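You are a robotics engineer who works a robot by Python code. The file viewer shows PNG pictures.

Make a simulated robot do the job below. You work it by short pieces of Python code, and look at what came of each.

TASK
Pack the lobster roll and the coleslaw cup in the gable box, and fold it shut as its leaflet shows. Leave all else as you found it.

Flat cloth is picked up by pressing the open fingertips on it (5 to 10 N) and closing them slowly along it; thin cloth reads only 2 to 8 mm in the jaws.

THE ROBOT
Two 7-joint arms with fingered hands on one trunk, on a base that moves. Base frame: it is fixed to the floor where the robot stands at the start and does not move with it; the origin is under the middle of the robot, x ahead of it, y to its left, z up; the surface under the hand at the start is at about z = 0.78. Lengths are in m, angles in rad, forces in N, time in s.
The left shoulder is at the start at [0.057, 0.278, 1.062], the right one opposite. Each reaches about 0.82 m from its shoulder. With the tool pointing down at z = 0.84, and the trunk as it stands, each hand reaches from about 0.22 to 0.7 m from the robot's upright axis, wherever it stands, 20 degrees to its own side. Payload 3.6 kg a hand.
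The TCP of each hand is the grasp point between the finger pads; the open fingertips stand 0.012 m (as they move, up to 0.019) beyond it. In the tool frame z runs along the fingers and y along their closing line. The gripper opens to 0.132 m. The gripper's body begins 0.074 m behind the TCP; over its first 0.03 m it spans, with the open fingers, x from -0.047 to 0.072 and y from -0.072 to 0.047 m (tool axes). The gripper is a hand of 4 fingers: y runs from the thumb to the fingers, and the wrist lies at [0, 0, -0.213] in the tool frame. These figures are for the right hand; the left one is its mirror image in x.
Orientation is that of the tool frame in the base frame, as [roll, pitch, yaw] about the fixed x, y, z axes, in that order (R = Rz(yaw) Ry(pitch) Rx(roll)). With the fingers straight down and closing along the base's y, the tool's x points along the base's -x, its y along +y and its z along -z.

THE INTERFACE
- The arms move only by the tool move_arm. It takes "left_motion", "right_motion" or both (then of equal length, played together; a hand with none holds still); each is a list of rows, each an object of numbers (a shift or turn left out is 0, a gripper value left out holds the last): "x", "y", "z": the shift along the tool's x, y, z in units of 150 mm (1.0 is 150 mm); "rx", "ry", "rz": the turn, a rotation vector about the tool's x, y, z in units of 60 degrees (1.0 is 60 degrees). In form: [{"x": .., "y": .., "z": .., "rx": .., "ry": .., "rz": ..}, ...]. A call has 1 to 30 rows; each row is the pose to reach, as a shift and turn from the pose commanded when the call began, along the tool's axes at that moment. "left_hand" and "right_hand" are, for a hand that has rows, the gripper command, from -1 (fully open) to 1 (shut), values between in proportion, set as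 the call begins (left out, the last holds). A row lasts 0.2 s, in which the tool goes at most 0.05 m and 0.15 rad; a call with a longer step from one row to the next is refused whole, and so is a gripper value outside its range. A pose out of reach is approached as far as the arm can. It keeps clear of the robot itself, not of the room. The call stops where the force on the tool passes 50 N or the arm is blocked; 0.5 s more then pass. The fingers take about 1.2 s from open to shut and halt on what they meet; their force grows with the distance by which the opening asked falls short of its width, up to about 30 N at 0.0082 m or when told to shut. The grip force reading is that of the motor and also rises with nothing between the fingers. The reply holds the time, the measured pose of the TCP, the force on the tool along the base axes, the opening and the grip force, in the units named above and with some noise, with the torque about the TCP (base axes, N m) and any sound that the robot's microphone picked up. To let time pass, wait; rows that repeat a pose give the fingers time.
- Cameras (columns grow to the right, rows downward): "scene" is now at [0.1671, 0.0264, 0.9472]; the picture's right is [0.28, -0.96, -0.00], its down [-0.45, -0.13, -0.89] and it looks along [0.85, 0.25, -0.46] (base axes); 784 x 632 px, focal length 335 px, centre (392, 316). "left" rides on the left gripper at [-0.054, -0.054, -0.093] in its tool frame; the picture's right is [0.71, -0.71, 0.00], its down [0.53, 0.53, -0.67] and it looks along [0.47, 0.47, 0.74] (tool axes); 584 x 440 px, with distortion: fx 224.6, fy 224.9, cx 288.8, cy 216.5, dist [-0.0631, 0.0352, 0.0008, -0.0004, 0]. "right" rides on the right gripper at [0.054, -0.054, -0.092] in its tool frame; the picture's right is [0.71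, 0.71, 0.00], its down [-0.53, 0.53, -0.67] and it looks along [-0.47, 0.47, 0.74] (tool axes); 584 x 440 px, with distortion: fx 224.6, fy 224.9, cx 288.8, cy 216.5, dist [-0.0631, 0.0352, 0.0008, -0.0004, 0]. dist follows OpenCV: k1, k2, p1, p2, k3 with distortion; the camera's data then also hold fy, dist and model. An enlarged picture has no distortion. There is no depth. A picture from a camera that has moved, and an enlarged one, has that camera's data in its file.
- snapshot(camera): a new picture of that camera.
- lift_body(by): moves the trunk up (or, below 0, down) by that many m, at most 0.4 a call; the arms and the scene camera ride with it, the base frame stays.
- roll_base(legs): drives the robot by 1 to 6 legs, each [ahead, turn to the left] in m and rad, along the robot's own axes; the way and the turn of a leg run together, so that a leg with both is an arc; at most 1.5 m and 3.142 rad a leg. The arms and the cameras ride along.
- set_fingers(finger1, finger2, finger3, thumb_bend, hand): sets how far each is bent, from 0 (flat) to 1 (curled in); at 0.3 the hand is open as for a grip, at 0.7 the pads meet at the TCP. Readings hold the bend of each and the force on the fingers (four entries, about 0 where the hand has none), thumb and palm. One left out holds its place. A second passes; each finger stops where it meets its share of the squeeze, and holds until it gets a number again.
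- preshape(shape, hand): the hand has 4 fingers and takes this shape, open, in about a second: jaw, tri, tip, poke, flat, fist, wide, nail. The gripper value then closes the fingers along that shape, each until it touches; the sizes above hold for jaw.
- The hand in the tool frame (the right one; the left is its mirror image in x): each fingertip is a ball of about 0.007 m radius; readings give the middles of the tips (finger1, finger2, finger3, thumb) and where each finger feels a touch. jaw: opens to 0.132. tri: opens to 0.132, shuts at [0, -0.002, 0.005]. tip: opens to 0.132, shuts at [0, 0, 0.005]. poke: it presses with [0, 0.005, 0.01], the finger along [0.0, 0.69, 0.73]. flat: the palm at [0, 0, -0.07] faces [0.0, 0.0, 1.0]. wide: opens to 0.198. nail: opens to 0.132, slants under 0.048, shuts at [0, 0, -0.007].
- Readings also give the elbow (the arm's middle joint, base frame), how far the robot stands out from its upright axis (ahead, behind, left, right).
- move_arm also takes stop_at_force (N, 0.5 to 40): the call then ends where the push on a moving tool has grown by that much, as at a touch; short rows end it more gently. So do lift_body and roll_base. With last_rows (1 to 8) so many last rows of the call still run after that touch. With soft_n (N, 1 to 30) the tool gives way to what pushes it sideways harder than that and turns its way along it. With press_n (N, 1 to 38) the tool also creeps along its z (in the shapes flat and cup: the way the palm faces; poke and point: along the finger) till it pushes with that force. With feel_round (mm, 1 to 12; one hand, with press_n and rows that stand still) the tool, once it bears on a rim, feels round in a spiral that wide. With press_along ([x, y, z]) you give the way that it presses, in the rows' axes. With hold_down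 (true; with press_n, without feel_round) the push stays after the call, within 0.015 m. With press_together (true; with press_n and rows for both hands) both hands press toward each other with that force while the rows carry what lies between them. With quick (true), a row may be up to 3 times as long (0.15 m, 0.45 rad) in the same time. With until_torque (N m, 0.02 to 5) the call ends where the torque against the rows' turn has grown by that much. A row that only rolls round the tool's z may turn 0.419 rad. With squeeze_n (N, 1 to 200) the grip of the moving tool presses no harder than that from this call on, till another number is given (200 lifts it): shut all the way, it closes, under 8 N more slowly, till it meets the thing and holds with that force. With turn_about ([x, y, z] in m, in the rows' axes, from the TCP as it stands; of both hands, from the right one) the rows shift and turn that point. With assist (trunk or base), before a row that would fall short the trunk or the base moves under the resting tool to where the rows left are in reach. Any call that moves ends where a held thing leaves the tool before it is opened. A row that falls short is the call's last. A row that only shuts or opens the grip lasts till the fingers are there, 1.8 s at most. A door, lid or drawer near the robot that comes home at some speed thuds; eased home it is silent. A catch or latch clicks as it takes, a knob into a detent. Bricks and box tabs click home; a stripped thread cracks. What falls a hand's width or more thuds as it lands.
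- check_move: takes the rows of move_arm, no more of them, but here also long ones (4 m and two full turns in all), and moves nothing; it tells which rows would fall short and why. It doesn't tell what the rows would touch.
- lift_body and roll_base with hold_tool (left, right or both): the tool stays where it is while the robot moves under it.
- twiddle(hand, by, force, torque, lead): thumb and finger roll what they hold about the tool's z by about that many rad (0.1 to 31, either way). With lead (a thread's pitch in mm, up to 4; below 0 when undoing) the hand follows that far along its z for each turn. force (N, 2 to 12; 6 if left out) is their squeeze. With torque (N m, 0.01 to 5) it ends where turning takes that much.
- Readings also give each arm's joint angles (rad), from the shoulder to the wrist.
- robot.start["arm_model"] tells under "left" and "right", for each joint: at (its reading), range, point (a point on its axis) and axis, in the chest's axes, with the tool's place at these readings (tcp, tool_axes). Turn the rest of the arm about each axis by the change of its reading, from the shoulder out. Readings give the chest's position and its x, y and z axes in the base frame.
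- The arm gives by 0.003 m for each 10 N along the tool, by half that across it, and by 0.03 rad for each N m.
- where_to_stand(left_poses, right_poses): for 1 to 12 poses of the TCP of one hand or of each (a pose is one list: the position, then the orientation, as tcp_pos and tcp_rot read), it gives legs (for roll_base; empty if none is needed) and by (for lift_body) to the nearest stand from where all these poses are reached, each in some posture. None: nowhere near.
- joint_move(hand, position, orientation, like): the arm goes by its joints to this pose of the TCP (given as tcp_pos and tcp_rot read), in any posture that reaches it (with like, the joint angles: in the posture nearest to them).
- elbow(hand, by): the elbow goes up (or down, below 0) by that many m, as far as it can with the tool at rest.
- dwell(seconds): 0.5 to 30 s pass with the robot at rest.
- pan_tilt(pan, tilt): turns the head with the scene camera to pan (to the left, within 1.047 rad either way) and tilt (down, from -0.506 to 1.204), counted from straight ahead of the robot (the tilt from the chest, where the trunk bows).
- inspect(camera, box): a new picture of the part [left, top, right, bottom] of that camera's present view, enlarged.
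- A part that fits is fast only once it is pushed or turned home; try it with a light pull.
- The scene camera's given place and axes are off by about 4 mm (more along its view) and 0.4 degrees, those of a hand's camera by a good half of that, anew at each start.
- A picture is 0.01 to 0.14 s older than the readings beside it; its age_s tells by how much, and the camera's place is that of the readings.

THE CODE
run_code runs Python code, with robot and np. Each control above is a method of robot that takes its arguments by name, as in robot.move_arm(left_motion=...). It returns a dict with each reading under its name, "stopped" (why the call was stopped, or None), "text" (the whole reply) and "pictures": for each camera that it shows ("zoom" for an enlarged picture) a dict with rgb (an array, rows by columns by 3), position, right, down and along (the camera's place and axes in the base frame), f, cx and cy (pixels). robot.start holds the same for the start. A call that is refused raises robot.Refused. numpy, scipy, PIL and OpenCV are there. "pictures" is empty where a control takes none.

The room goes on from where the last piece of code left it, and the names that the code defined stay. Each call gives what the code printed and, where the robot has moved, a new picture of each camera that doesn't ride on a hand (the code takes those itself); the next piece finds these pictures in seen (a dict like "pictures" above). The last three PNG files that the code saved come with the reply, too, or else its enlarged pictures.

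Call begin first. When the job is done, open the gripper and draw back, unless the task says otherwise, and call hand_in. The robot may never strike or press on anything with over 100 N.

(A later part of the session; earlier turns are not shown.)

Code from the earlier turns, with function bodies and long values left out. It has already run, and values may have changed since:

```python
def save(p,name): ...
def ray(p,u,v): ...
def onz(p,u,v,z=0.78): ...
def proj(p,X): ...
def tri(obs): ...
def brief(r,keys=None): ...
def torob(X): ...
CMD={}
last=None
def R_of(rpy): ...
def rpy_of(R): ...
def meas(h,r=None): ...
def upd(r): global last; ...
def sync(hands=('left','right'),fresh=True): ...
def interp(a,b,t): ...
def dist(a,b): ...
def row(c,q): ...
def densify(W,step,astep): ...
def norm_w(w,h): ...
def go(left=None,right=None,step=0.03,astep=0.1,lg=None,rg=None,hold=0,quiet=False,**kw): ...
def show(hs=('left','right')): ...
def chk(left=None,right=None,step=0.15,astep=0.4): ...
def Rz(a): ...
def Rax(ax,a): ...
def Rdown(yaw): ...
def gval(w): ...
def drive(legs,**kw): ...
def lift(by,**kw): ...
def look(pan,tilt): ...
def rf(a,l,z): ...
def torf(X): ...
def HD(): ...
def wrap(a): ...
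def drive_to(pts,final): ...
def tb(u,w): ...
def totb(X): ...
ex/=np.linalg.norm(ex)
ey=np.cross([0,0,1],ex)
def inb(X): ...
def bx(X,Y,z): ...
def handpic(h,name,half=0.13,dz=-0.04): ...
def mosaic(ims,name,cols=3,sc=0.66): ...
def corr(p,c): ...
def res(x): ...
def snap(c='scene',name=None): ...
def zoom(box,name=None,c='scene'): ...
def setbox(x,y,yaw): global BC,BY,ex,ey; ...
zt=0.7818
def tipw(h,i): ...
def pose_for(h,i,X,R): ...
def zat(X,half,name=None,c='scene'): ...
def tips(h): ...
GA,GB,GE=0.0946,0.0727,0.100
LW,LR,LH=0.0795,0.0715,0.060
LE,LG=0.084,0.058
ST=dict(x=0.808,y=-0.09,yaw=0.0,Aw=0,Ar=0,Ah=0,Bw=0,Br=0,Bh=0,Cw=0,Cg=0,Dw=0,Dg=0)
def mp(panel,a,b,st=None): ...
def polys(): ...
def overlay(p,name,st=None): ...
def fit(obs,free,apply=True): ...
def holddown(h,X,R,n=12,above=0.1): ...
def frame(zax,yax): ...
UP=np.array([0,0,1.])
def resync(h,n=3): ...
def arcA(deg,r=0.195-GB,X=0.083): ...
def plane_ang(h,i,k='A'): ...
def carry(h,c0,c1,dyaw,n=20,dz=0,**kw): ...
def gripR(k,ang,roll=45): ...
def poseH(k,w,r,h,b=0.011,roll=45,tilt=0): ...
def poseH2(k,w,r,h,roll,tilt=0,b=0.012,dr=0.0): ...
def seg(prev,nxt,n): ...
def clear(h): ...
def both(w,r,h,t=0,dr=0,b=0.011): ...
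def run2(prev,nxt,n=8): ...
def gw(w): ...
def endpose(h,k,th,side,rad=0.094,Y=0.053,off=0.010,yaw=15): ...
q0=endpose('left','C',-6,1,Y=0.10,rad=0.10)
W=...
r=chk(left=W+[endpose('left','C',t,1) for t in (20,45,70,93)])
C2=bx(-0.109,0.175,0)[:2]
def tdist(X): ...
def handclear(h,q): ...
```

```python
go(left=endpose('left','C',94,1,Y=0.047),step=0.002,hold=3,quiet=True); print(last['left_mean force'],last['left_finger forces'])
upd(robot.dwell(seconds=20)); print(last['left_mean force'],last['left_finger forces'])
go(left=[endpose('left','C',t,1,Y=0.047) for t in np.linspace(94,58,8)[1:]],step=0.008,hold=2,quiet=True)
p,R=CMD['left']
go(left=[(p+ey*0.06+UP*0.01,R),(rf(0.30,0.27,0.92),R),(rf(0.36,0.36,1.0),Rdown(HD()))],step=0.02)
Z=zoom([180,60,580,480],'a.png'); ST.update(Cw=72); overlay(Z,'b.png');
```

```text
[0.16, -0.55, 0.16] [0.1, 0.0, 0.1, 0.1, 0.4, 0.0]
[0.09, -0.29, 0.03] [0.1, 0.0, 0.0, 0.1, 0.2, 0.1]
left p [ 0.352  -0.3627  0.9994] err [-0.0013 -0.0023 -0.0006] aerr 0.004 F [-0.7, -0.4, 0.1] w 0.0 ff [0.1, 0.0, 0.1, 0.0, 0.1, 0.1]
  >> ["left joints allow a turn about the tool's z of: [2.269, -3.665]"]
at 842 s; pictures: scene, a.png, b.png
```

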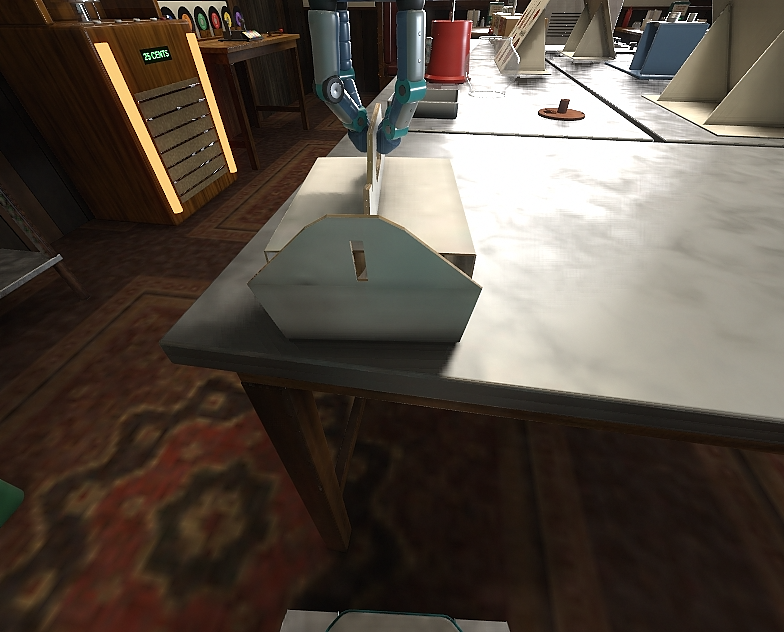

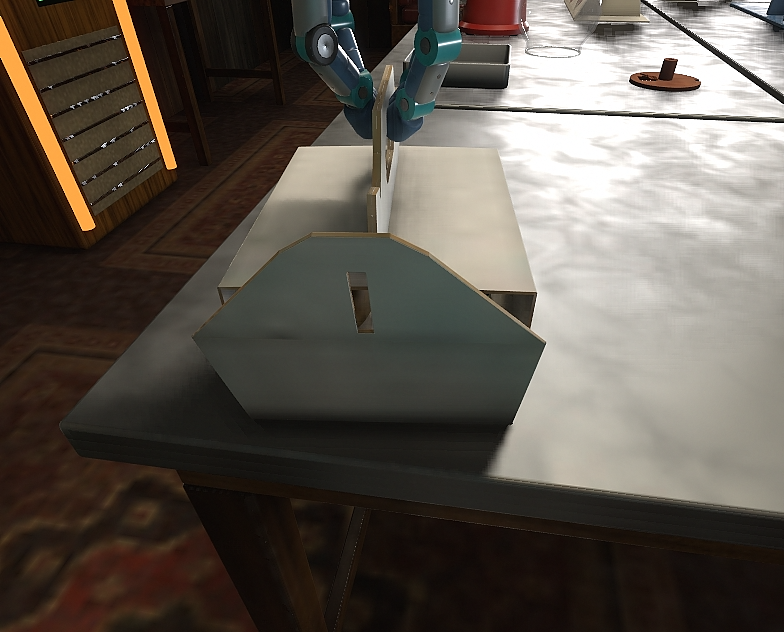

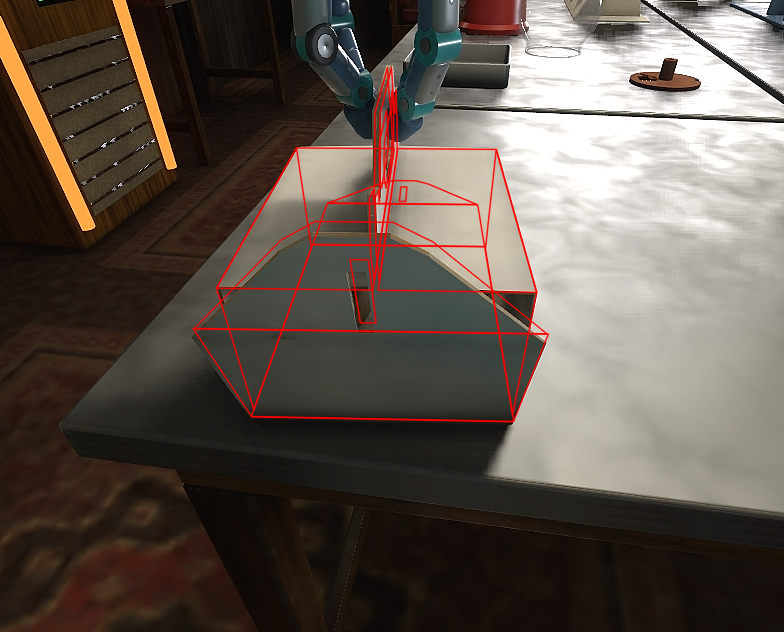

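```python
resync('right',3)
p,R=CMD['right']; c0=p[:2].copy()
r=chk(right=[(p,Rz(a)@R) for a in (1,2,3.25)])
if 'every row' in r['text']:
    carry('right',c0,c0,1.6,n=32)
    snap(name='a.png')
    carry('right',c0,c0,1.6,n=32)
    ST.update(yaw=ST['yaw']+np.pi,Cw=70); setbox(ST['x'],ST['y'],ST['yaw'])
    Z=zoom([180,100,580,580],'b.png'); overlay(Z,'c.png');
```

```text
right hand would fall short: row 10 (row 10: the arm would meet the robot's body; short by 0.0 m and 1.833 rad; another posture of the arm reaches the last pose; with assist the robot looks for a place from which the rows are in reach)
right fingertips at the last pose, as now bent (base frame): [[0.641, -0.162, 0.909], [0.632, -0.169, 0.91], [0.626, -0.157, 0.909], [0.637, -0.153, 0.909]]
at 844 s; pictures: scene
```

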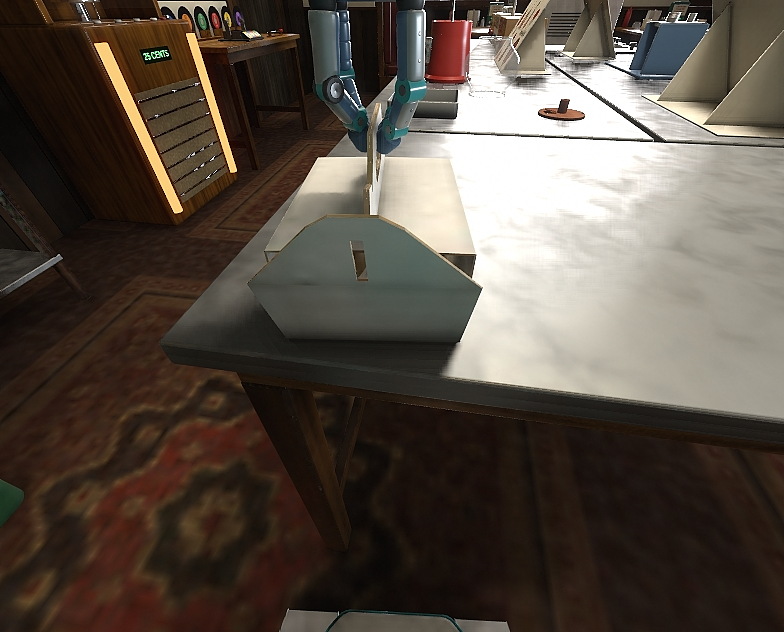

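```python
for i in range(2):
    p,R=CMD['right']
    r=chk(right=[(p,Rz(a)@R) for a in (0.8,1.6)])
    if 'every row' not in r['text']: break
    carry('right',c0,c0,1.6,n=30)
    if i==0: snap(name='a.png')
else:
    ST.update(yaw=ST['yaw']+np.pi,Cw=70); setbox(ST['x'],ST['y'],ST['yaw'])
    Z=zoom([180,100,580,580],'b.png'); overlay(Z,'c.png');
```

```text
every row is in reach
right fingertips at the last pose, as now bent (base frame): [[0.632, -0.166, 0.909], [0.626, -0.157, 0.91], [0.638, -0.152, 0.909], [0.641, -0.163, 0.909]]
right p [ 0.6344 -0.1615  0.9125] err [-0.0017 -0.0012  0.0007] aerr 0.006 F [-0.1, 0.6, 0.6] w 0.01 ff [15.6, 15.0, 15.6, 0.0, 18.0, 0.0]
  >> ["right joints allow a turn about the tool's z of: [2.443, -3.491]"]
[0.18, 0.07, -0.05]
every row is in reach
right fingertips at the last pose, as now bent (base frame): [[0.641, -0.162, 0.91], [0.631, -0.168, 0.91], [0.627, -0.157, 0.909], [0.637, -0.153, 0.91]]
right p [ 0.6351 -0.1612  0.9126] err [-0.001  -0.0009  0.0008] aerr 0.006 F [0.7, 0.2, 0.7] w 0.0097 ff [14.3, 17.4, 13.7, 0.1, 20.6, 0.0]
  >> ["right joints allow a turn about the tool's z of: [4.014, -1.92]"]
[0.12, 0.44, 0.26]
at 872 s; pictures: scene, a.png, b.png, c.png
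```

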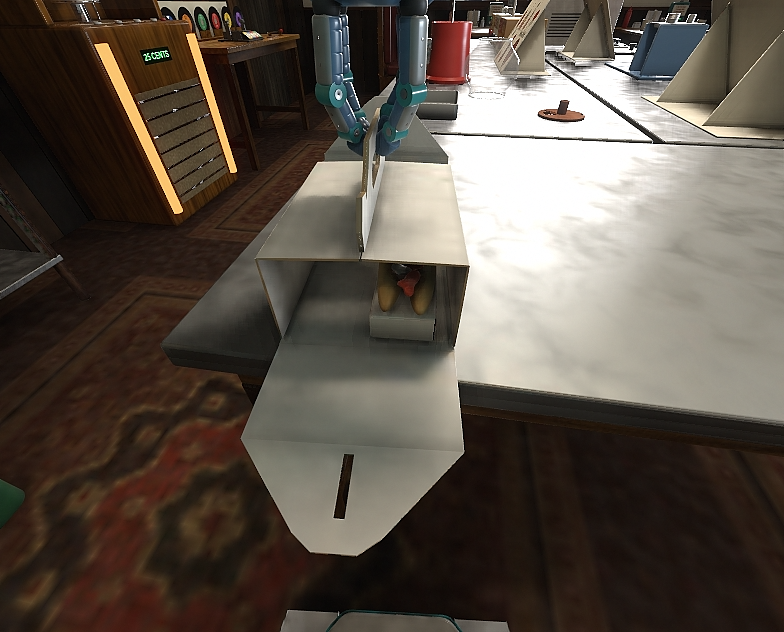

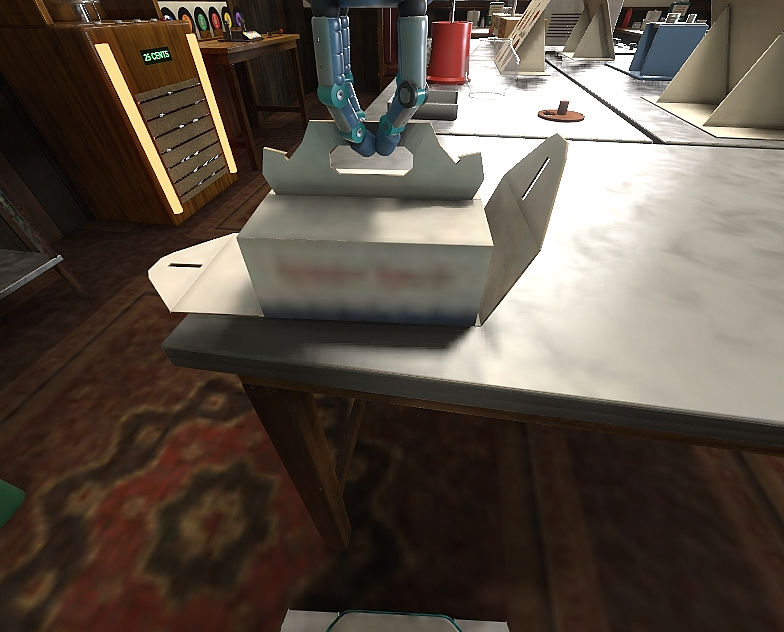

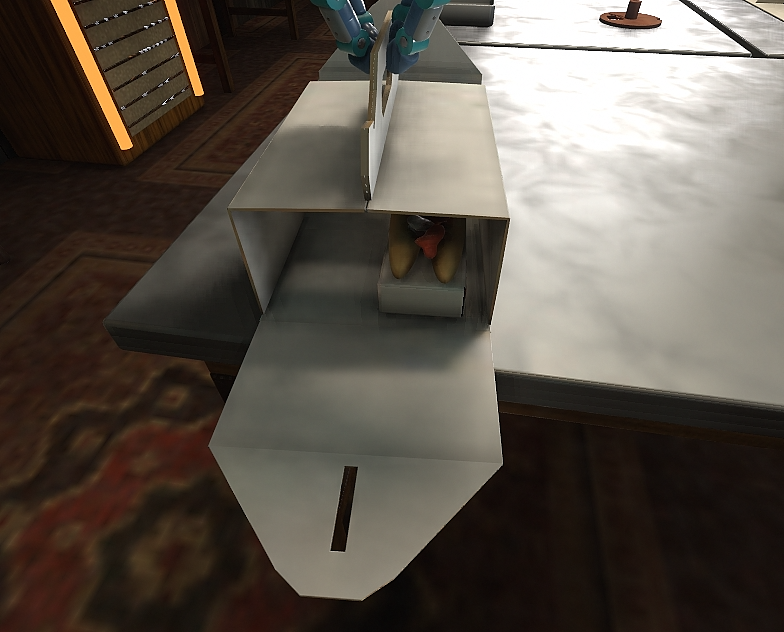

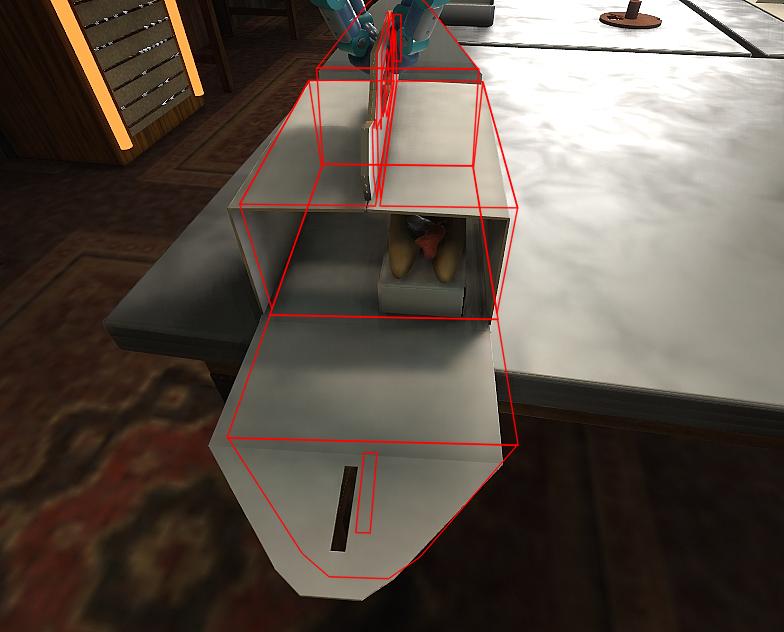

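```python
# rename: the near end is called C again
ST.update(yaw=ST['yaw']-np.pi,Cw=0,Cg=0,Dw=70,Dg=0); setbox(ST['x'],ST['y'],ST['yaw'])
fit([(Z,[('Cw',.072,LE,209,445),('Cw',-.072,LE,502,464),('Cg',.012,.058,300,596),('Cg',-.012,.058,361,599),('Bw',-GA,0,263,314),('Aw',-GA,0,490,322),('Bw',-GA,LW,229,209),('Aw',-GA,LW,509,218),('Bw',GA,LW,305,82),('Aw',GA,LW,484,85)])],['x','y','yaw','Aw','Bw'])
print('grip',inb(meas('right')[0]))
ST.update(Aw=90,Bw=90)
resync('left',2)
q0=endpose('left','C',-6,1,Y=0.10,rad=0.10)
W=[(rf(0.33,0.28,0.96),frame(-ey*0.7-UP*0.7,-ex)),(rf(0.26,0.22,0.86),q0[1]),(q0[0]+ey*0.02-ex*0.01,q0[1]),endpose('left','C',-6,1)]
r=chk(left=W+[endpose('left','C',t,1) for t in (20,45,70,93)])
mc=min(min(handclear('left',endpose('left','C',t,1)).values()) for t in range(-6,94,3)); print(mc)
if 'every row' in r['text'] and mc>0.005:
    go(left=W[:3],step=0.02,hold=2)
    resync('left',2)
    go(left=W[3],step=0.008,hold=2)
    print(tips('left'))
    for a0,a1 in [(-6,25),(25,55)]:
        go(left=[endpose('left','C',t,1) for t in np.linspace(a0,a1,8)[1:]],step=0.008,hold=3,quiet=True)
        print(a1,last['left_mean force'],last['left_finger forces'],last.get('left_touch'),last['right_mean force'])
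```

```text
{'x': 0.6333, 'y': -0.1656, 'yaw': 1.9043, 'Aw': 90.0997, 'Bw': 90.2071} res [-0.7  1.1  0.5 -1.4  0.7 -0.8  0.6  0.5 -1.6 -0.3 -0.3  1.4 -2.1 -0.4
  0.1 -0.4  3.4 -0.1 -0.1  0.2]
grip [ 3.6 -3.2]
every row is in reach
left fingertips at the last pose, as now bent (base frame): [[0.605, -0.316, 0.869], [0.612, -0.313, 0.895], [0.591, -0.296, 0.899], [0.617, -0.281, 0.876]]
0.019
left p [ 0.5848 -0.405   0.7613] err [ 0.0005 -0.0007  0.0006] aerr 0.003 F [-0.5, -0.6, -0.1] w 0.0 ff [0.1, 0.0, 0.0, 0.0, 0.0, 0.0]
  >> ["left joints allow a turn about the tool's z of: [2.793, -5.061]"]
left p [ 0.6413 -0.3655  0.7609] err [-0.001   0.0017 -0.0005] aerr 0.004 F [0.1, 0.5, -0.1] w 0.0 ff [0.1, 0.0, 0.0, 0.1, 0.1, 0.0]
  >> ["left joints allow a turn about the tool's z of: [2.618, -5.061]"]
[[-196.9, 82.1, 738.5], [-216.4, 79.1, 757.7], [-198.5, 85.9, 777.3], [-190.5, 53.4, 761.6]]
25 [-0.1, 0.08, -0.95] [0.0, 0.0, 0.0, 0.0, 0.8, 0.1] [None, None, None, [0.0067, -0.0019, 0.0071]] [0.36, -0.23, -0.03]
55 [0.22, -0.55, -0.22] [0.0, 0.0, 0.0, 0.0, 0.6, 0.0] [None, None, None, [0.0042, -0.0056, 0.008]] [0.03, 0.31, 0.45]
at 891 s; pictures: scene
```

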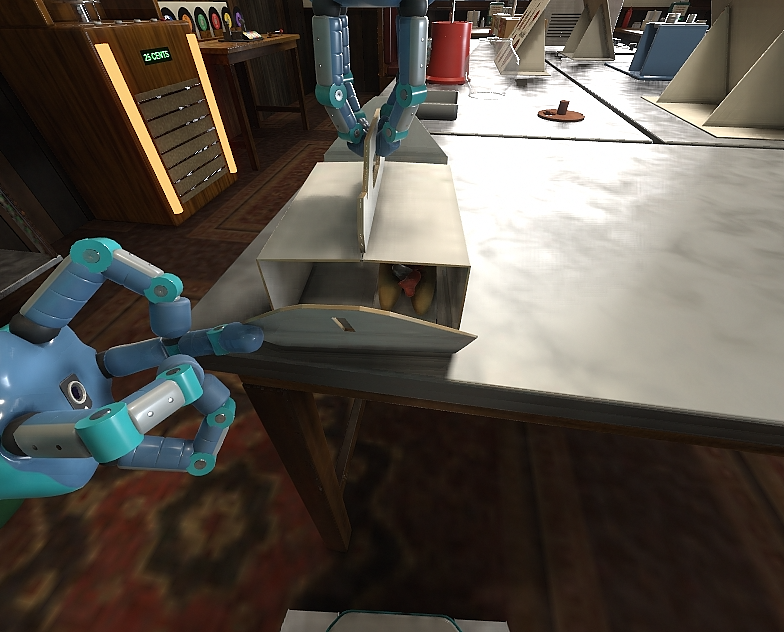

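```python
for a0,a1 in [(55,80),(80,93.5)]:
    go(left=[endpose('left','C',t,1,Y=0.047) for t in np.linspace(a0,a1,7)[1:]],step=0.008,hold=3,quiet=True)
    print(a1,last['left_mean force'],last['left_finger forces'],last.get('left_touch'),last['right_mean force'],tips('left')[3])
upd(robot.dwell(seconds=20))
Z=zat(bx(-0.1,0,zt+0.11),0.04,'a.png')
print('cam in box',inb(Z['position']),Z['position'][2]-zt)
```

```text
80 [0.56, -0.76, 0.08] [0.0, 0.0, 0.0, 0.1, 0.5, 0.0] [None, None, None, [0.005, -0.0165, -0.0034]] [0.36, -0.12, 0.29] [-124.0, 48.5, 871.6]
93.5 [0.38, -1.63, 0.16] [0.0, 0.0, 0.0, 0.0, 1.7, 0.1] [None, None, None, [0.0032, -0.0166, -0.0026]] [-0.19, 0.54, 0.04] [-101.9, 47.8, 875.8]
cam in box [-282.8  -32.8] 0.20708455897025801
at 915 s; pictures: scene, a.png
```

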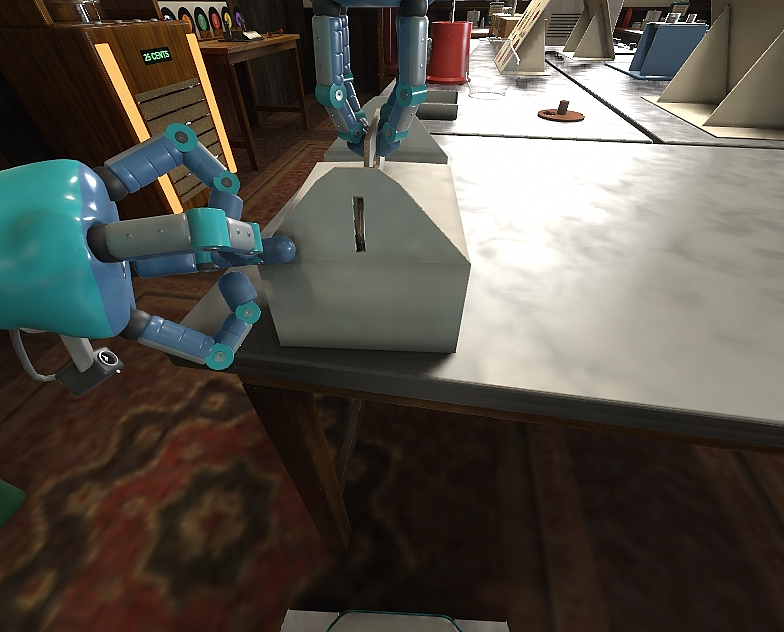

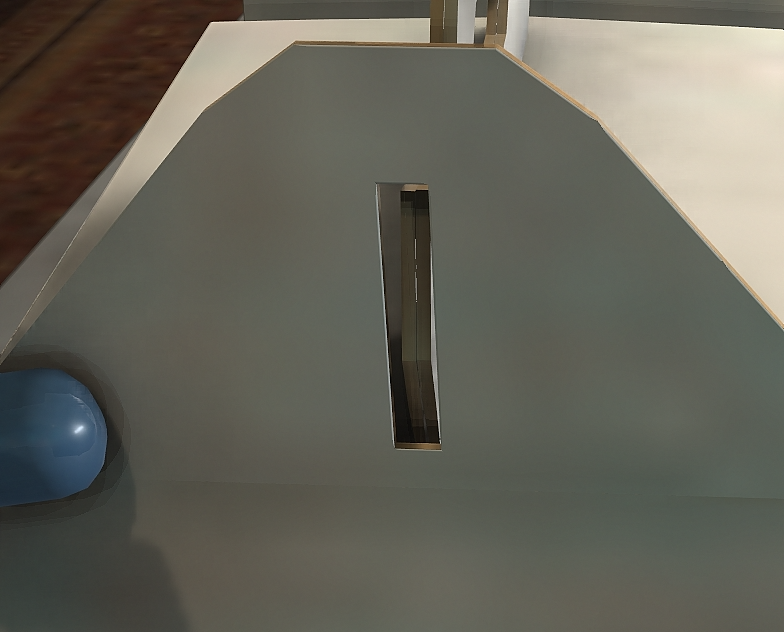

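```python
go(left=[endpose('left','C',t,1,Y=0.047) for t in np.linspace(93,58,8)[1:]],step=0.008,hold=2,quiet=True)
def Rear(): return frame(0.60*ex-0.55*ey-0.58*UP,0.63*ex+0.72*ey)
def earpose(w,g,b=0.033,Y=0.020,off=0.009):
    st=dict(ST); st.update(Cw=w,Cg=g); a=np.radians(w+g); n=ex*np.sin(a)+UP*np.cos(a)
    return pose_for('left',3,mp('Cg',Y,b,st)-n*off,Rear())
p,R=CMD['left']
q=earpose(60,0)
W=[(p+ey*0.06+UP*0.01,R),(rf(0.32,0.27,0.93),R),(rf(0.34,0.27,0.95),Rdown(HD()-1.2)),(rf(0.32,0.22,0.93),Rear()),(q[0]+ey*0.08+UP*0.01-ex*0.01,Rear()),q]
go(left=W[:3],step=0.02)
r=chk(left=W[3:]+[earpose(93,0),earpose(93,25),earpose(93,50)])
```

```text
left p [ 0.4467 -0.3587  0.9326] err [ 0.002  -0.0107 -0.0174] aerr 2.098 F [-0.1, -0.4, 0.7] w 0.0 ff [0.1, 0.0, 0.0, 0.1, 0.0, 0.1]
  >> ['left hand out of reach, approached as far as the arm can: row 1 (row 1: joint 4 at its end (1 is at the shoulder); short by 0.002 m and 0.087 rad)', "left joints allow a turn about the tool's z of: [4.712, -4.363]"]
every row is in reach
left fingertips at the last pose, as now bent (base frame): [[0.555, -0.41, 0.759], [0.556, -0.39, 0.777], [0.545, -0.373, 0.758], [0.579, -0.384, 0.749]]
at 924 s; pictures: scene
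```

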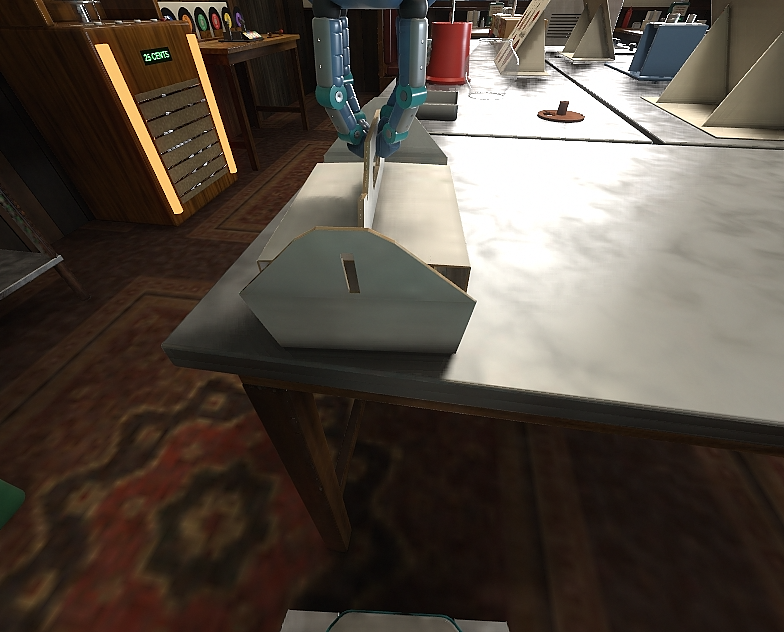

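```python
_go=go
def go(**kw):
    r=_go(**kw)
    if 'out of reach' in r['text']:
        for h in ('left','right'):
            if kw.get(h) is not None: CMD[h]=meas(h)
        raise RuntimeError([l for l in r['text'].split('\n') if 'out of reach' in l])
    return r
resync('left',2)
p,R=CMD['left']; print(torf(p),R.T@ex,last['left_joint angles'])
W=[(rf(0.40,0.33,0.97),R),(rf(0.42,0.33,0.98),Rdown(HD()-1.2)),(rf(0.36,0.25,0.95),Rear())]
r=chk(left=W[:2])
if 'every row' in r['text']:
    go(left=W[:1],step=0.02); go(left=W[1:2],step=0.02)
    r=chk(left=W[2:]+[(q[0]+ey*0.08+UP*0.01-ex*0.01,Rear()),q,earpose(93,0),earpose(93,25),earpose(93,50)])
```

```text
[0.329  0.2722 0.9325] [ 0.5762 -0.2709  0.7711] [-0.569, 1.218, 0.005, 2.51, 0.733, -0.077, -0.478]
every row is in reach
left fingertips at the last pose, as now bent (base frame): [[0.375, -0.282, 1.007], [0.348, -0.28, 1.007], [0.346, -0.308, 1.007], [0.361, -0.294, 0.975]]
left p [ 0.3679 -0.3137  0.9696] err [ 0.0003 -0.0012 -0.0004] aerr 0.000 F [0.5, 0.5, 0.1] w 0.0 ff [0.0, 0.1, 0.1, 0.0, 0.0, 0.1]
  >> ["left joints allow a turn about the tool's z of: [4.712, -3.665]"]
left p [ 0.36   -0.2942  0.9789] err [-0.0007 -0.0005 -0.0011] aerr 0.005 F [0.3, 0.9, 0.5] w 0.0 ff [0.0, 0.0, 0.0, 0.0, 0.0, 0.0]
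  >> ["left joints allow a turn about the tool's z of: [4.014, -1.92]"]
left hand would fall short: row 4, 5, 6, 7, 8, 9 (row 4: joint 1, 4, 7 at its end (1 is at the shoulder); short by 0.07 m and 0.0 rad; another posture of the arm reaches the last pose; with assist the robot looks for a place from which the rows are in reach)
left fingertips at the last pose, as now bent (base frame): [[0.633, -0.257, 0.927], [0.611, -0.26, 0.912], [0.624, -0.278, 0.895], [0.639, -0.243, 0.893]]
at 933 s; pictures: scene
```

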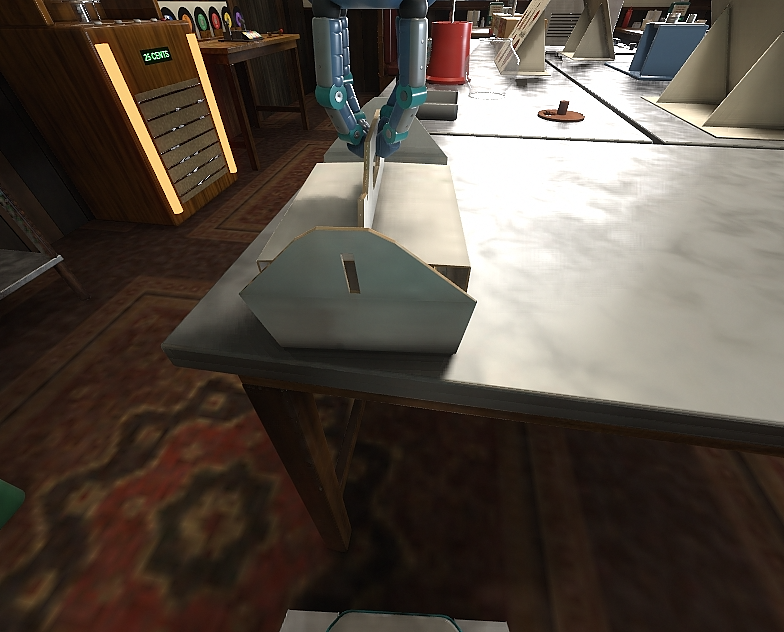

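```python
print(last['left_joint angles'],last['left_elbow'])
resync('right',2)
c0=np.array([ST['x'],ST['y']])
carry('right',c0,c0+0.06*ex[:2],0,n=12)
ST.update(x=c0[0]+0.06*ex[0],y=c0[1]+0.06*ex[1],Cw=70); setbox(ST['x'],ST['y'],ST['yaw'])
resync('left',2)
def Rear(): return frame(0.50*ex-0.60*ey-0.60*UP,0.7*ex+0.6*ey)
q=earpose(60,0)
W=[(rf(0.40,0.25,0.95),Rear()),(q[0]+ey*0.08+UP*0.01-ex*0.01,Rear()),q]
r=chk(left=W+[earpose(93,0),earpose(93,25),earpose(93,50)])
look(0.05,0.6)
Z=zat(bx(-0.1,0,zt+0.07),0.1,'a.png'); overlay(Z,'b.png');
```

```text
[-0.84, 2.534, 0.799, 1.817, 2.185, -1.115, 0.988] [0.3115, -0.557, 1.3066]
right p [ 0.6143 -0.1046  0.9124] err [-0.0012  0.0001 -0.0003] aerr 0.004 F [0.1, 0.4, -0.1] w 0.0099 ff [16.5, 14.8, 16.0, 0.0, 17.5, 0.1]
  >> ["right joints allow a turn about the tool's z of: [4.363, -1.571]"]
[0.34, -0.62, 0.05]
left hand would fall short: row 4, 5, 6, 7, 8 (row 4: joint 1, 2, 4 at its end (1 is at the shoulder); short by 0.026 m and 0.0 rad; another posture of the arm reaches the last pose; with assist the robot looks for a place from which the rows are in reach)
left fingertips at the last pose, as now bent (base frame): [[0.612, -0.197, 0.929], [0.59, -0.197, 0.914], [0.6, -0.218, 0.898], [0.62, -0.185, 0.894]]
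at 939 s; pictures: scene, a.png, b.png
```

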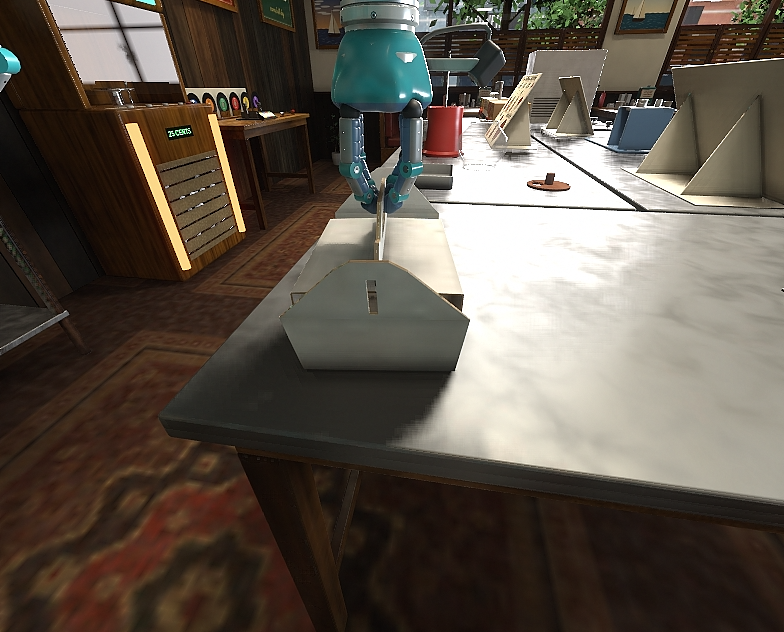

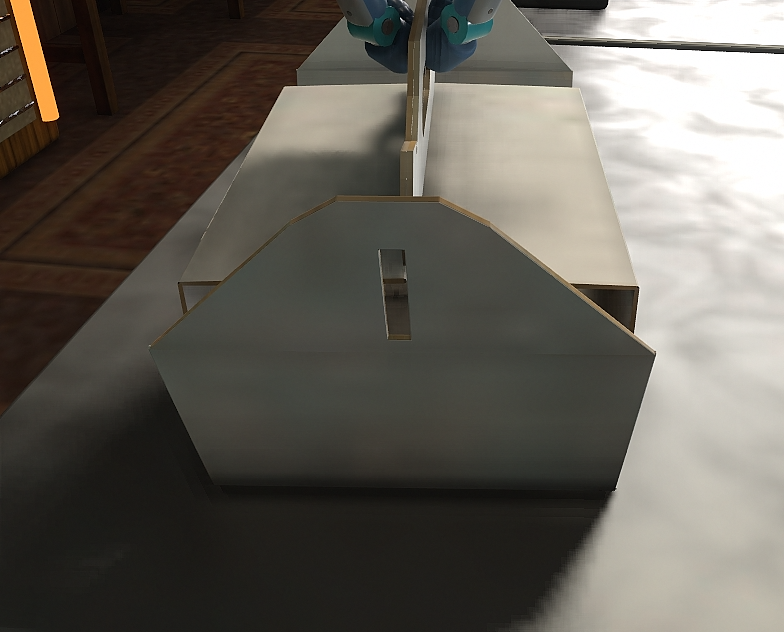

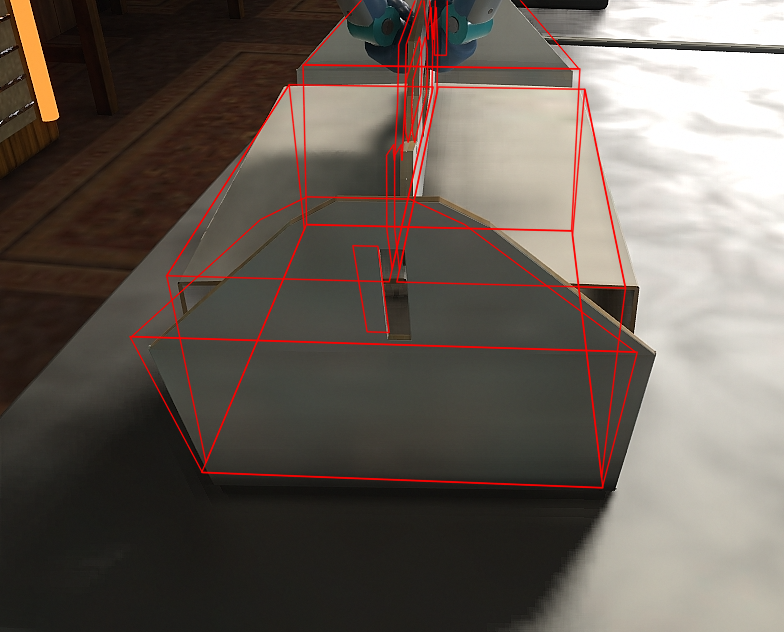

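```python
fit([(Z,[('Cw',.0725,0,215,485),('Cw',-.0725,0,615,489),('Cw',.072,LE,149,348),('Cw',-.072,LE,655,353),('Bw',-GA,LW,179,283),('Aw',-GA,LW,638,286),('Bw',GA,LW,285,86),('Aw',GA,LW,579,88),('Cg',.012,.058,336,196),('Cg',-.012,.058,439,198)])],['x','y','yaw','Cw','Cg'])
go(left=(rf(0.38,0.48,1.03),Rdown(HD()-1.2)),step=0.025)
try:
    r=upd(robot.joint_move(hand='left',position=list(rf(0.40,0.46,1.03)),orientation=list(rpy_of(Rdown(HD()-0.5))),like=[1.2,0.9,-0.85,1.76,-1.5,1.8,-0.5]))
    print(r['stopped'],r['left_joint angles'],r['left_elbow'])
except robot.Refused as e: print(e)
resync('left',2)
q=earpose(60,0)
W=[(rf(0.40,0.25,0.95),Rear()),(q[0]+ey*0.08+UP*0.01-ex*0.01,Rear()),q]
r=chk(left=W+[earpose(93,0),earpose(93,25),earpose(93,50)])
```

```text
{'x': 0.6158, 'y': -0.1104, 'yaw': 1.9404, 'Cw': 69.6389, 'Cg': 2.5006} res [-2.4 -3.6  1.3 -2.3 -2.1 -0.5  2.4 -0.4 -1.6  0.1  2.9  1.1 -1.8  1.4
  1.4  0.5 -0.7  0.6  0.4 -0.7]
left p [ 0.2353 -0.3853  1.0299] err [ 0.0014 -0.002  -0.0001] aerr 0.006 F [-0.5, 0.2, 0.6] w 0.0 ff [0.1, 0.1, 0.0, 0.0, 0.0, 0.0]
  >> ["left joints allow a turn about the tool's z of: [3.665, -2.269]"]
None [1.121, 1.655, -0.833, 1.824, -1.33, 1.709, -1.574] [0.234, -0.6446, 1.1969]
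left hand would fall short: row 4, 5, 6 (row 4: joint 4 at its end (1 is at the shoulder); short by 0.019 m and 0.0 rad; another posture of the arm reaches the last pose; with assist the robot looks for a place from which the rows are in reach)
left fingertips at the last pose, as now bent (base frame): [[0.617, -0.201, 0.926], [0.595, -0.202, 0.911], [0.606, -0.222, 0.895], [0.624, -0.189, 0.891]]
at 948 s; pictures: scene
```

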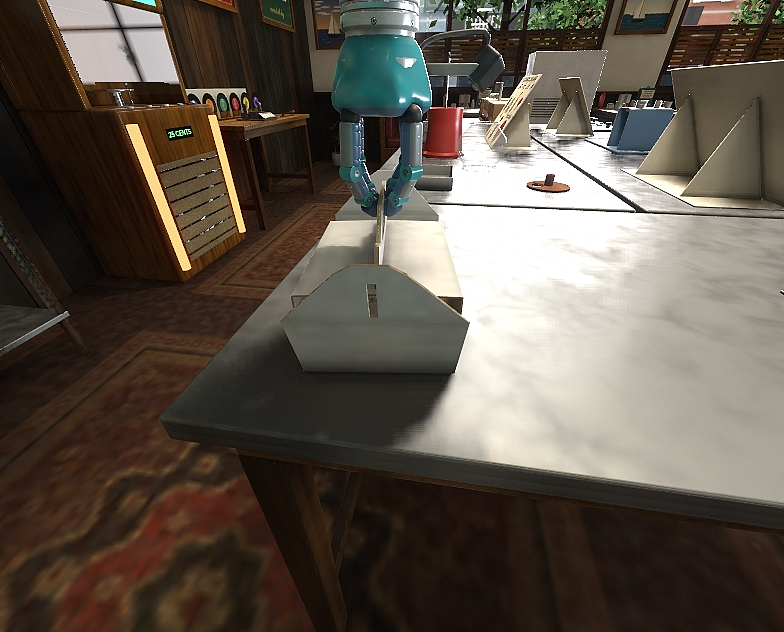

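```python
for zv in [(0.40,-0.70,-0.58),(0.35,-0.78,-0.5),(0.3,-0.65,-0.7),(0.45,-0.8,-0.4)]:
    RE=frame(zv[0]*ex+zv[1]*ey+zv[2]*UP,0.8*ex+0.5*ey)
    def Rear(): return RE
    q=earpose(65,0)
    W=[(rf(0.42,0.27,0.95),RE),(q[0]+ey*0.07+UP*0.01,RE),q]
    print(zv); r=chk(left=W+[earpose(93,0),earpose(93,25),earpose(93,50)])
```

```text
(0.4, -0.7, -0.58)
every row is in reach
left fingertips at the last pose, as now bent (base frame): [[0.614, -0.2, 0.925], [0.593, -0.197, 0.91], [0.6, -0.218, 0.894], [0.624, -0.189, 0.891]]
(0.35, -0.78, -0.5)
every row is in reach
left fingertips at the last pose, as now bent (base frame): [[0.61, -0.201, 0.924], [0.591, -0.196, 0.906], [0.598, -0.217, 0.89], [0.624, -0.189, 0.891]]
(0.3, -0.65, -0.7)
every row is in reach
left fingertips at the last pose, as now bent (base frame): [[0.616, -0.195, 0.927], [0.594, -0.193, 0.912], [0.6, -0.216, 0.899], [0.624, -0.189, 0.891]]
(0.45, -0.8, -0.4)
every row is in reach
left fingertips at the last pose, as now bent (base frame): [[0.61, -0.205, 0.921], [0.59, -0.199, 0.904], [0.6, -0.218, 0.886], [0.624, -0.189, 0.891]]
at 948 s; pictures: scene
```

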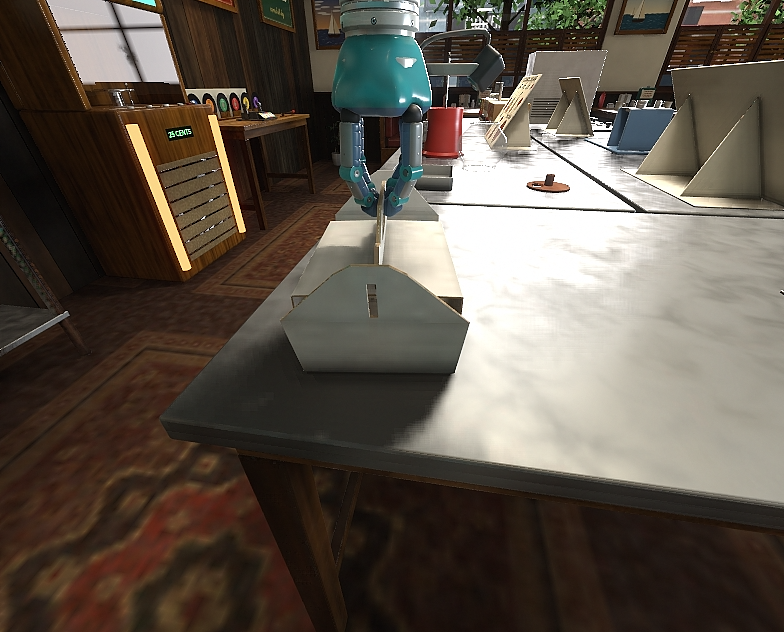

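```python
RE=frame(0.40*ex-0.70*ey-0.58*UP,0.8*ex+0.5*ey)
q=earpose(65,0)
go(left=[(rf(0.42,0.27,0.95),RE),(q[0]+ey*0.07+UP*0.01,RE)],step=0.02,hold=2)
resync('left',3)
go(left=q,step=0.01,hold=2)
go(left=[earpose(w,0) for w in np.linspace(65,90,10)[1:]],step=0.008,hold=3)
print(tips('left'),last['left_mean force'],last.get('left_touch'))
Z=zat(bx(-0.1,0,zt+0.11),0.04,'a.png')
print('cam in box',inb(Z['position']),Z['position'][2]-zt)
snap('left','b.png');
```

```text
left p [ 0.5848 -0.2949  0.8939] err [-0.0016 -0.0021 -0.0034] aerr 0.008 F [0.9, -0.2, -0.3] w 0.0 ff [0.0, 0.1, 0.0, 0.0, 0.0, 0.1]
  >> ["left joints allow a turn about the tool's z of: [1.396, -2.967]"]
left p [ 0.654  -0.2687  0.8879] err [ 0.0023 -0.0012  0.0006] aerr 0.004 F [-0.4, 0.4, -0.2] w 0.0 ff [0.0, 0.0, 0.0, 0.1, 0.0, 0.0]
  >> ["left joints allow a turn about the tool's z of: [2.618, -1.92]"]
left p [ 0.6347 -0.2208  0.9036] err [0.0006 0.0014 0.0016] aerr 0.004 F [0.0, 0.4, 0.4] w 0.0 ff [0.0, 0.0, 0.0, 0.1, 0.2, 0.0]
  >> ["left joints allow a turn about the tool's z of: [2.618, -2.094]"]
[[-115.3, 32.0, 935.2], [-104.3, 51.1, 918.5], [-126.9, 50.8, 902.9], [-107.9, 19.0, 900.4]] [0.13, -0.52, 0.07] None
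cam in box [-334.8  -18.7] 0.22109674442048566
at 960 s; pictures: scene, a.png, b.png
```

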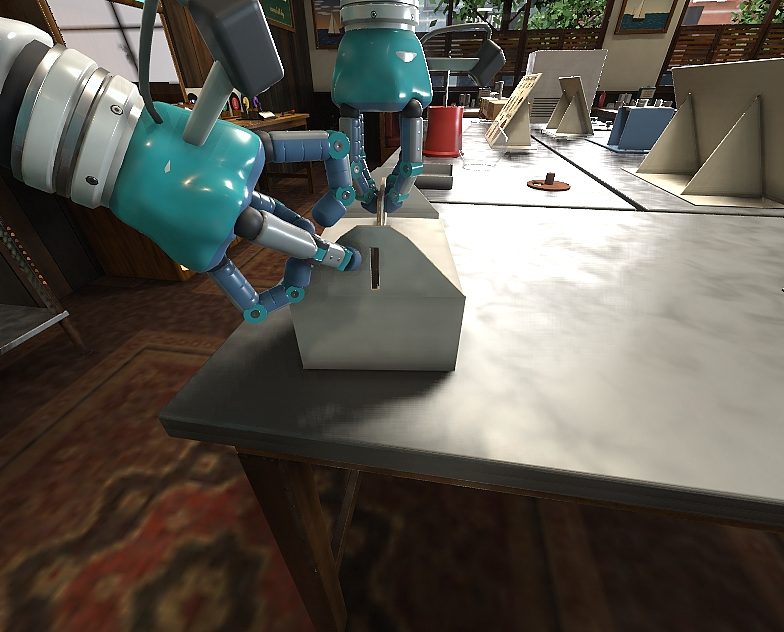

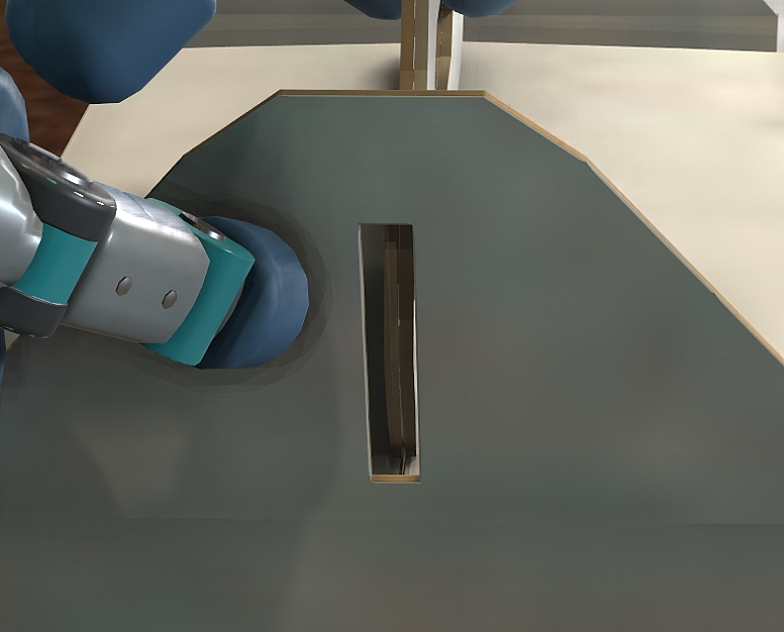

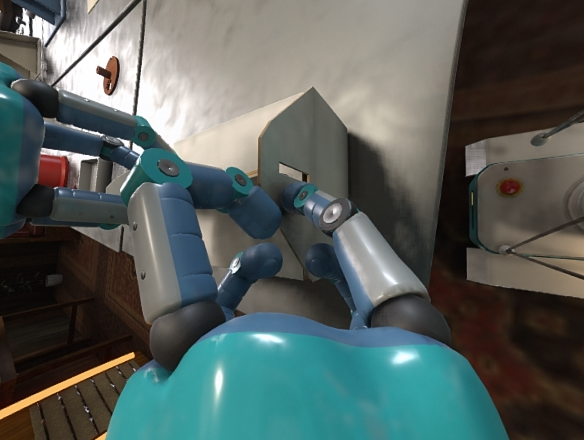

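```python
p,R=CMD['right']
go(right=(p+ey*0.0005,R),hold=1,quiet=True)
ims=[]
prev=(90,0)
for nxt in [(93,8),(93,20)]:
    go(left=[earpose(*q) for q in seg(prev,nxt,5)],step=0.004,hold=3,quiet=True); prev=nxt
    print(nxt,tips('left')[3],last['left_mean force'],last['left_finger forces'],last['right_mean force'])
    ims.append(zat(bx(-0.09,0,zt+0.11),0.04)['rgb'])
    if np.linalg.norm(last['left_mean force'])>3.5: break
mosaic(ims,'a.png',2,0.9)
```

```text
(93, 8) [-98.8, 19.4, 901.5] [0.05, 0.03, -0.09] [0.0, 0.0, 0.0, 0.1, 0.2, 0.0] [0.64, -0.18, 0.45]
(93, 20) [-92.1, 18.7, 899.1] [0.29, -1.01, 0.42] [0.0, 0.1, 0.0, 0.0, 1.0, 0.0] [0.46, -0.05, 0.48]
at 965 s; pictures: scene, a.png
```

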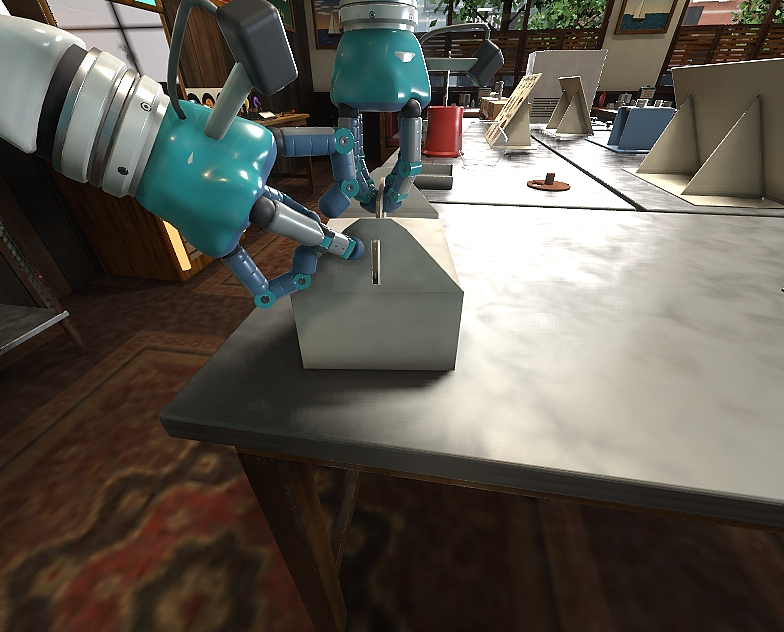

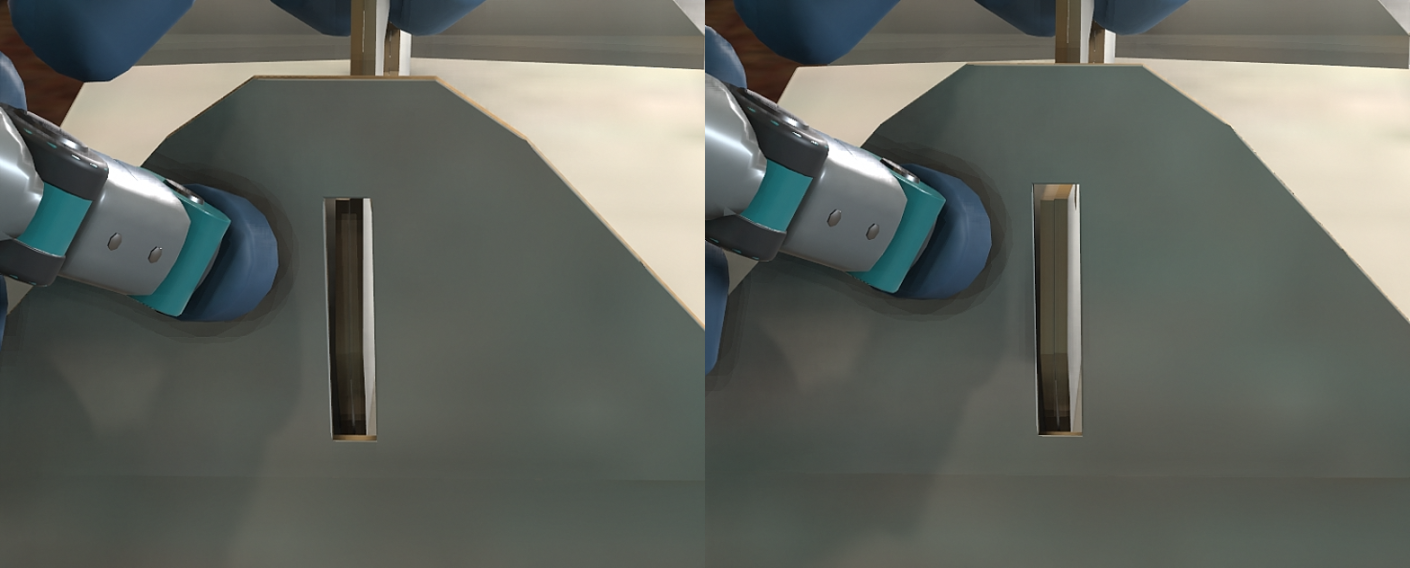

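```python
def extra(): return [l for l in last['text'].split('\n') if not any(l.startswith(k) for k in ('left_','right_','time_s','trunk travel','robot x','stands out','chest ','head pan','left joints','right joints'))]
ims=[]
for g in [28,35,41,46,51]:
    nxt=(93,g)
    go(left=[earpose(*q) for q in seg(prev,nxt,4)],step=0.004,hold=3,quiet=True); prev=nxt
    print(nxt,tips('left')[3],last['left_mean force'],last['left_finger forces'],last['right_mean force'],extra())
    ims.append(zat(bx(-0.08,0,zt+0.11),0.04)['rgb'])
    if np.linalg.norm(last['left_mean force'])>4.5: break
mosaic(ims,'a.png',3,0.66)
snap('left','b.png');
```

```text
(93, 28) [-87.5, 17.4, 900.7] [0.67, -1.65, 0.17] [0.1, 0.1, 0.0, 0.0, 1.7, 0.1] [0.16, 0.19, 0.19] []
(93, 35) [-83.3, 19.1, 899.5] [1.36, -1.4, 0.22] [0.1, 0.0, 0.1, 0.0, 1.8, 0.1] [-0.21, 0.61, -0.01] []
(93, 41) [-79.7, 19.2, 897.1] [0.71, -2.05, 1.54] [0.1, 0.0, 0.0, 0.0, 2.7, 0.0] [-0.65, 1.41, -0.15] ['heard: click, click']
(93, 46) [-78.8, 20.5, 896.6] [0.66, -5.79, 4.69] [0.0, 0.0, 0.1, 0.1, 7.3, 0.0] [-1.02, 2.89, -0.43] []
at 973 s; pictures: scene, a.png, b.png
```

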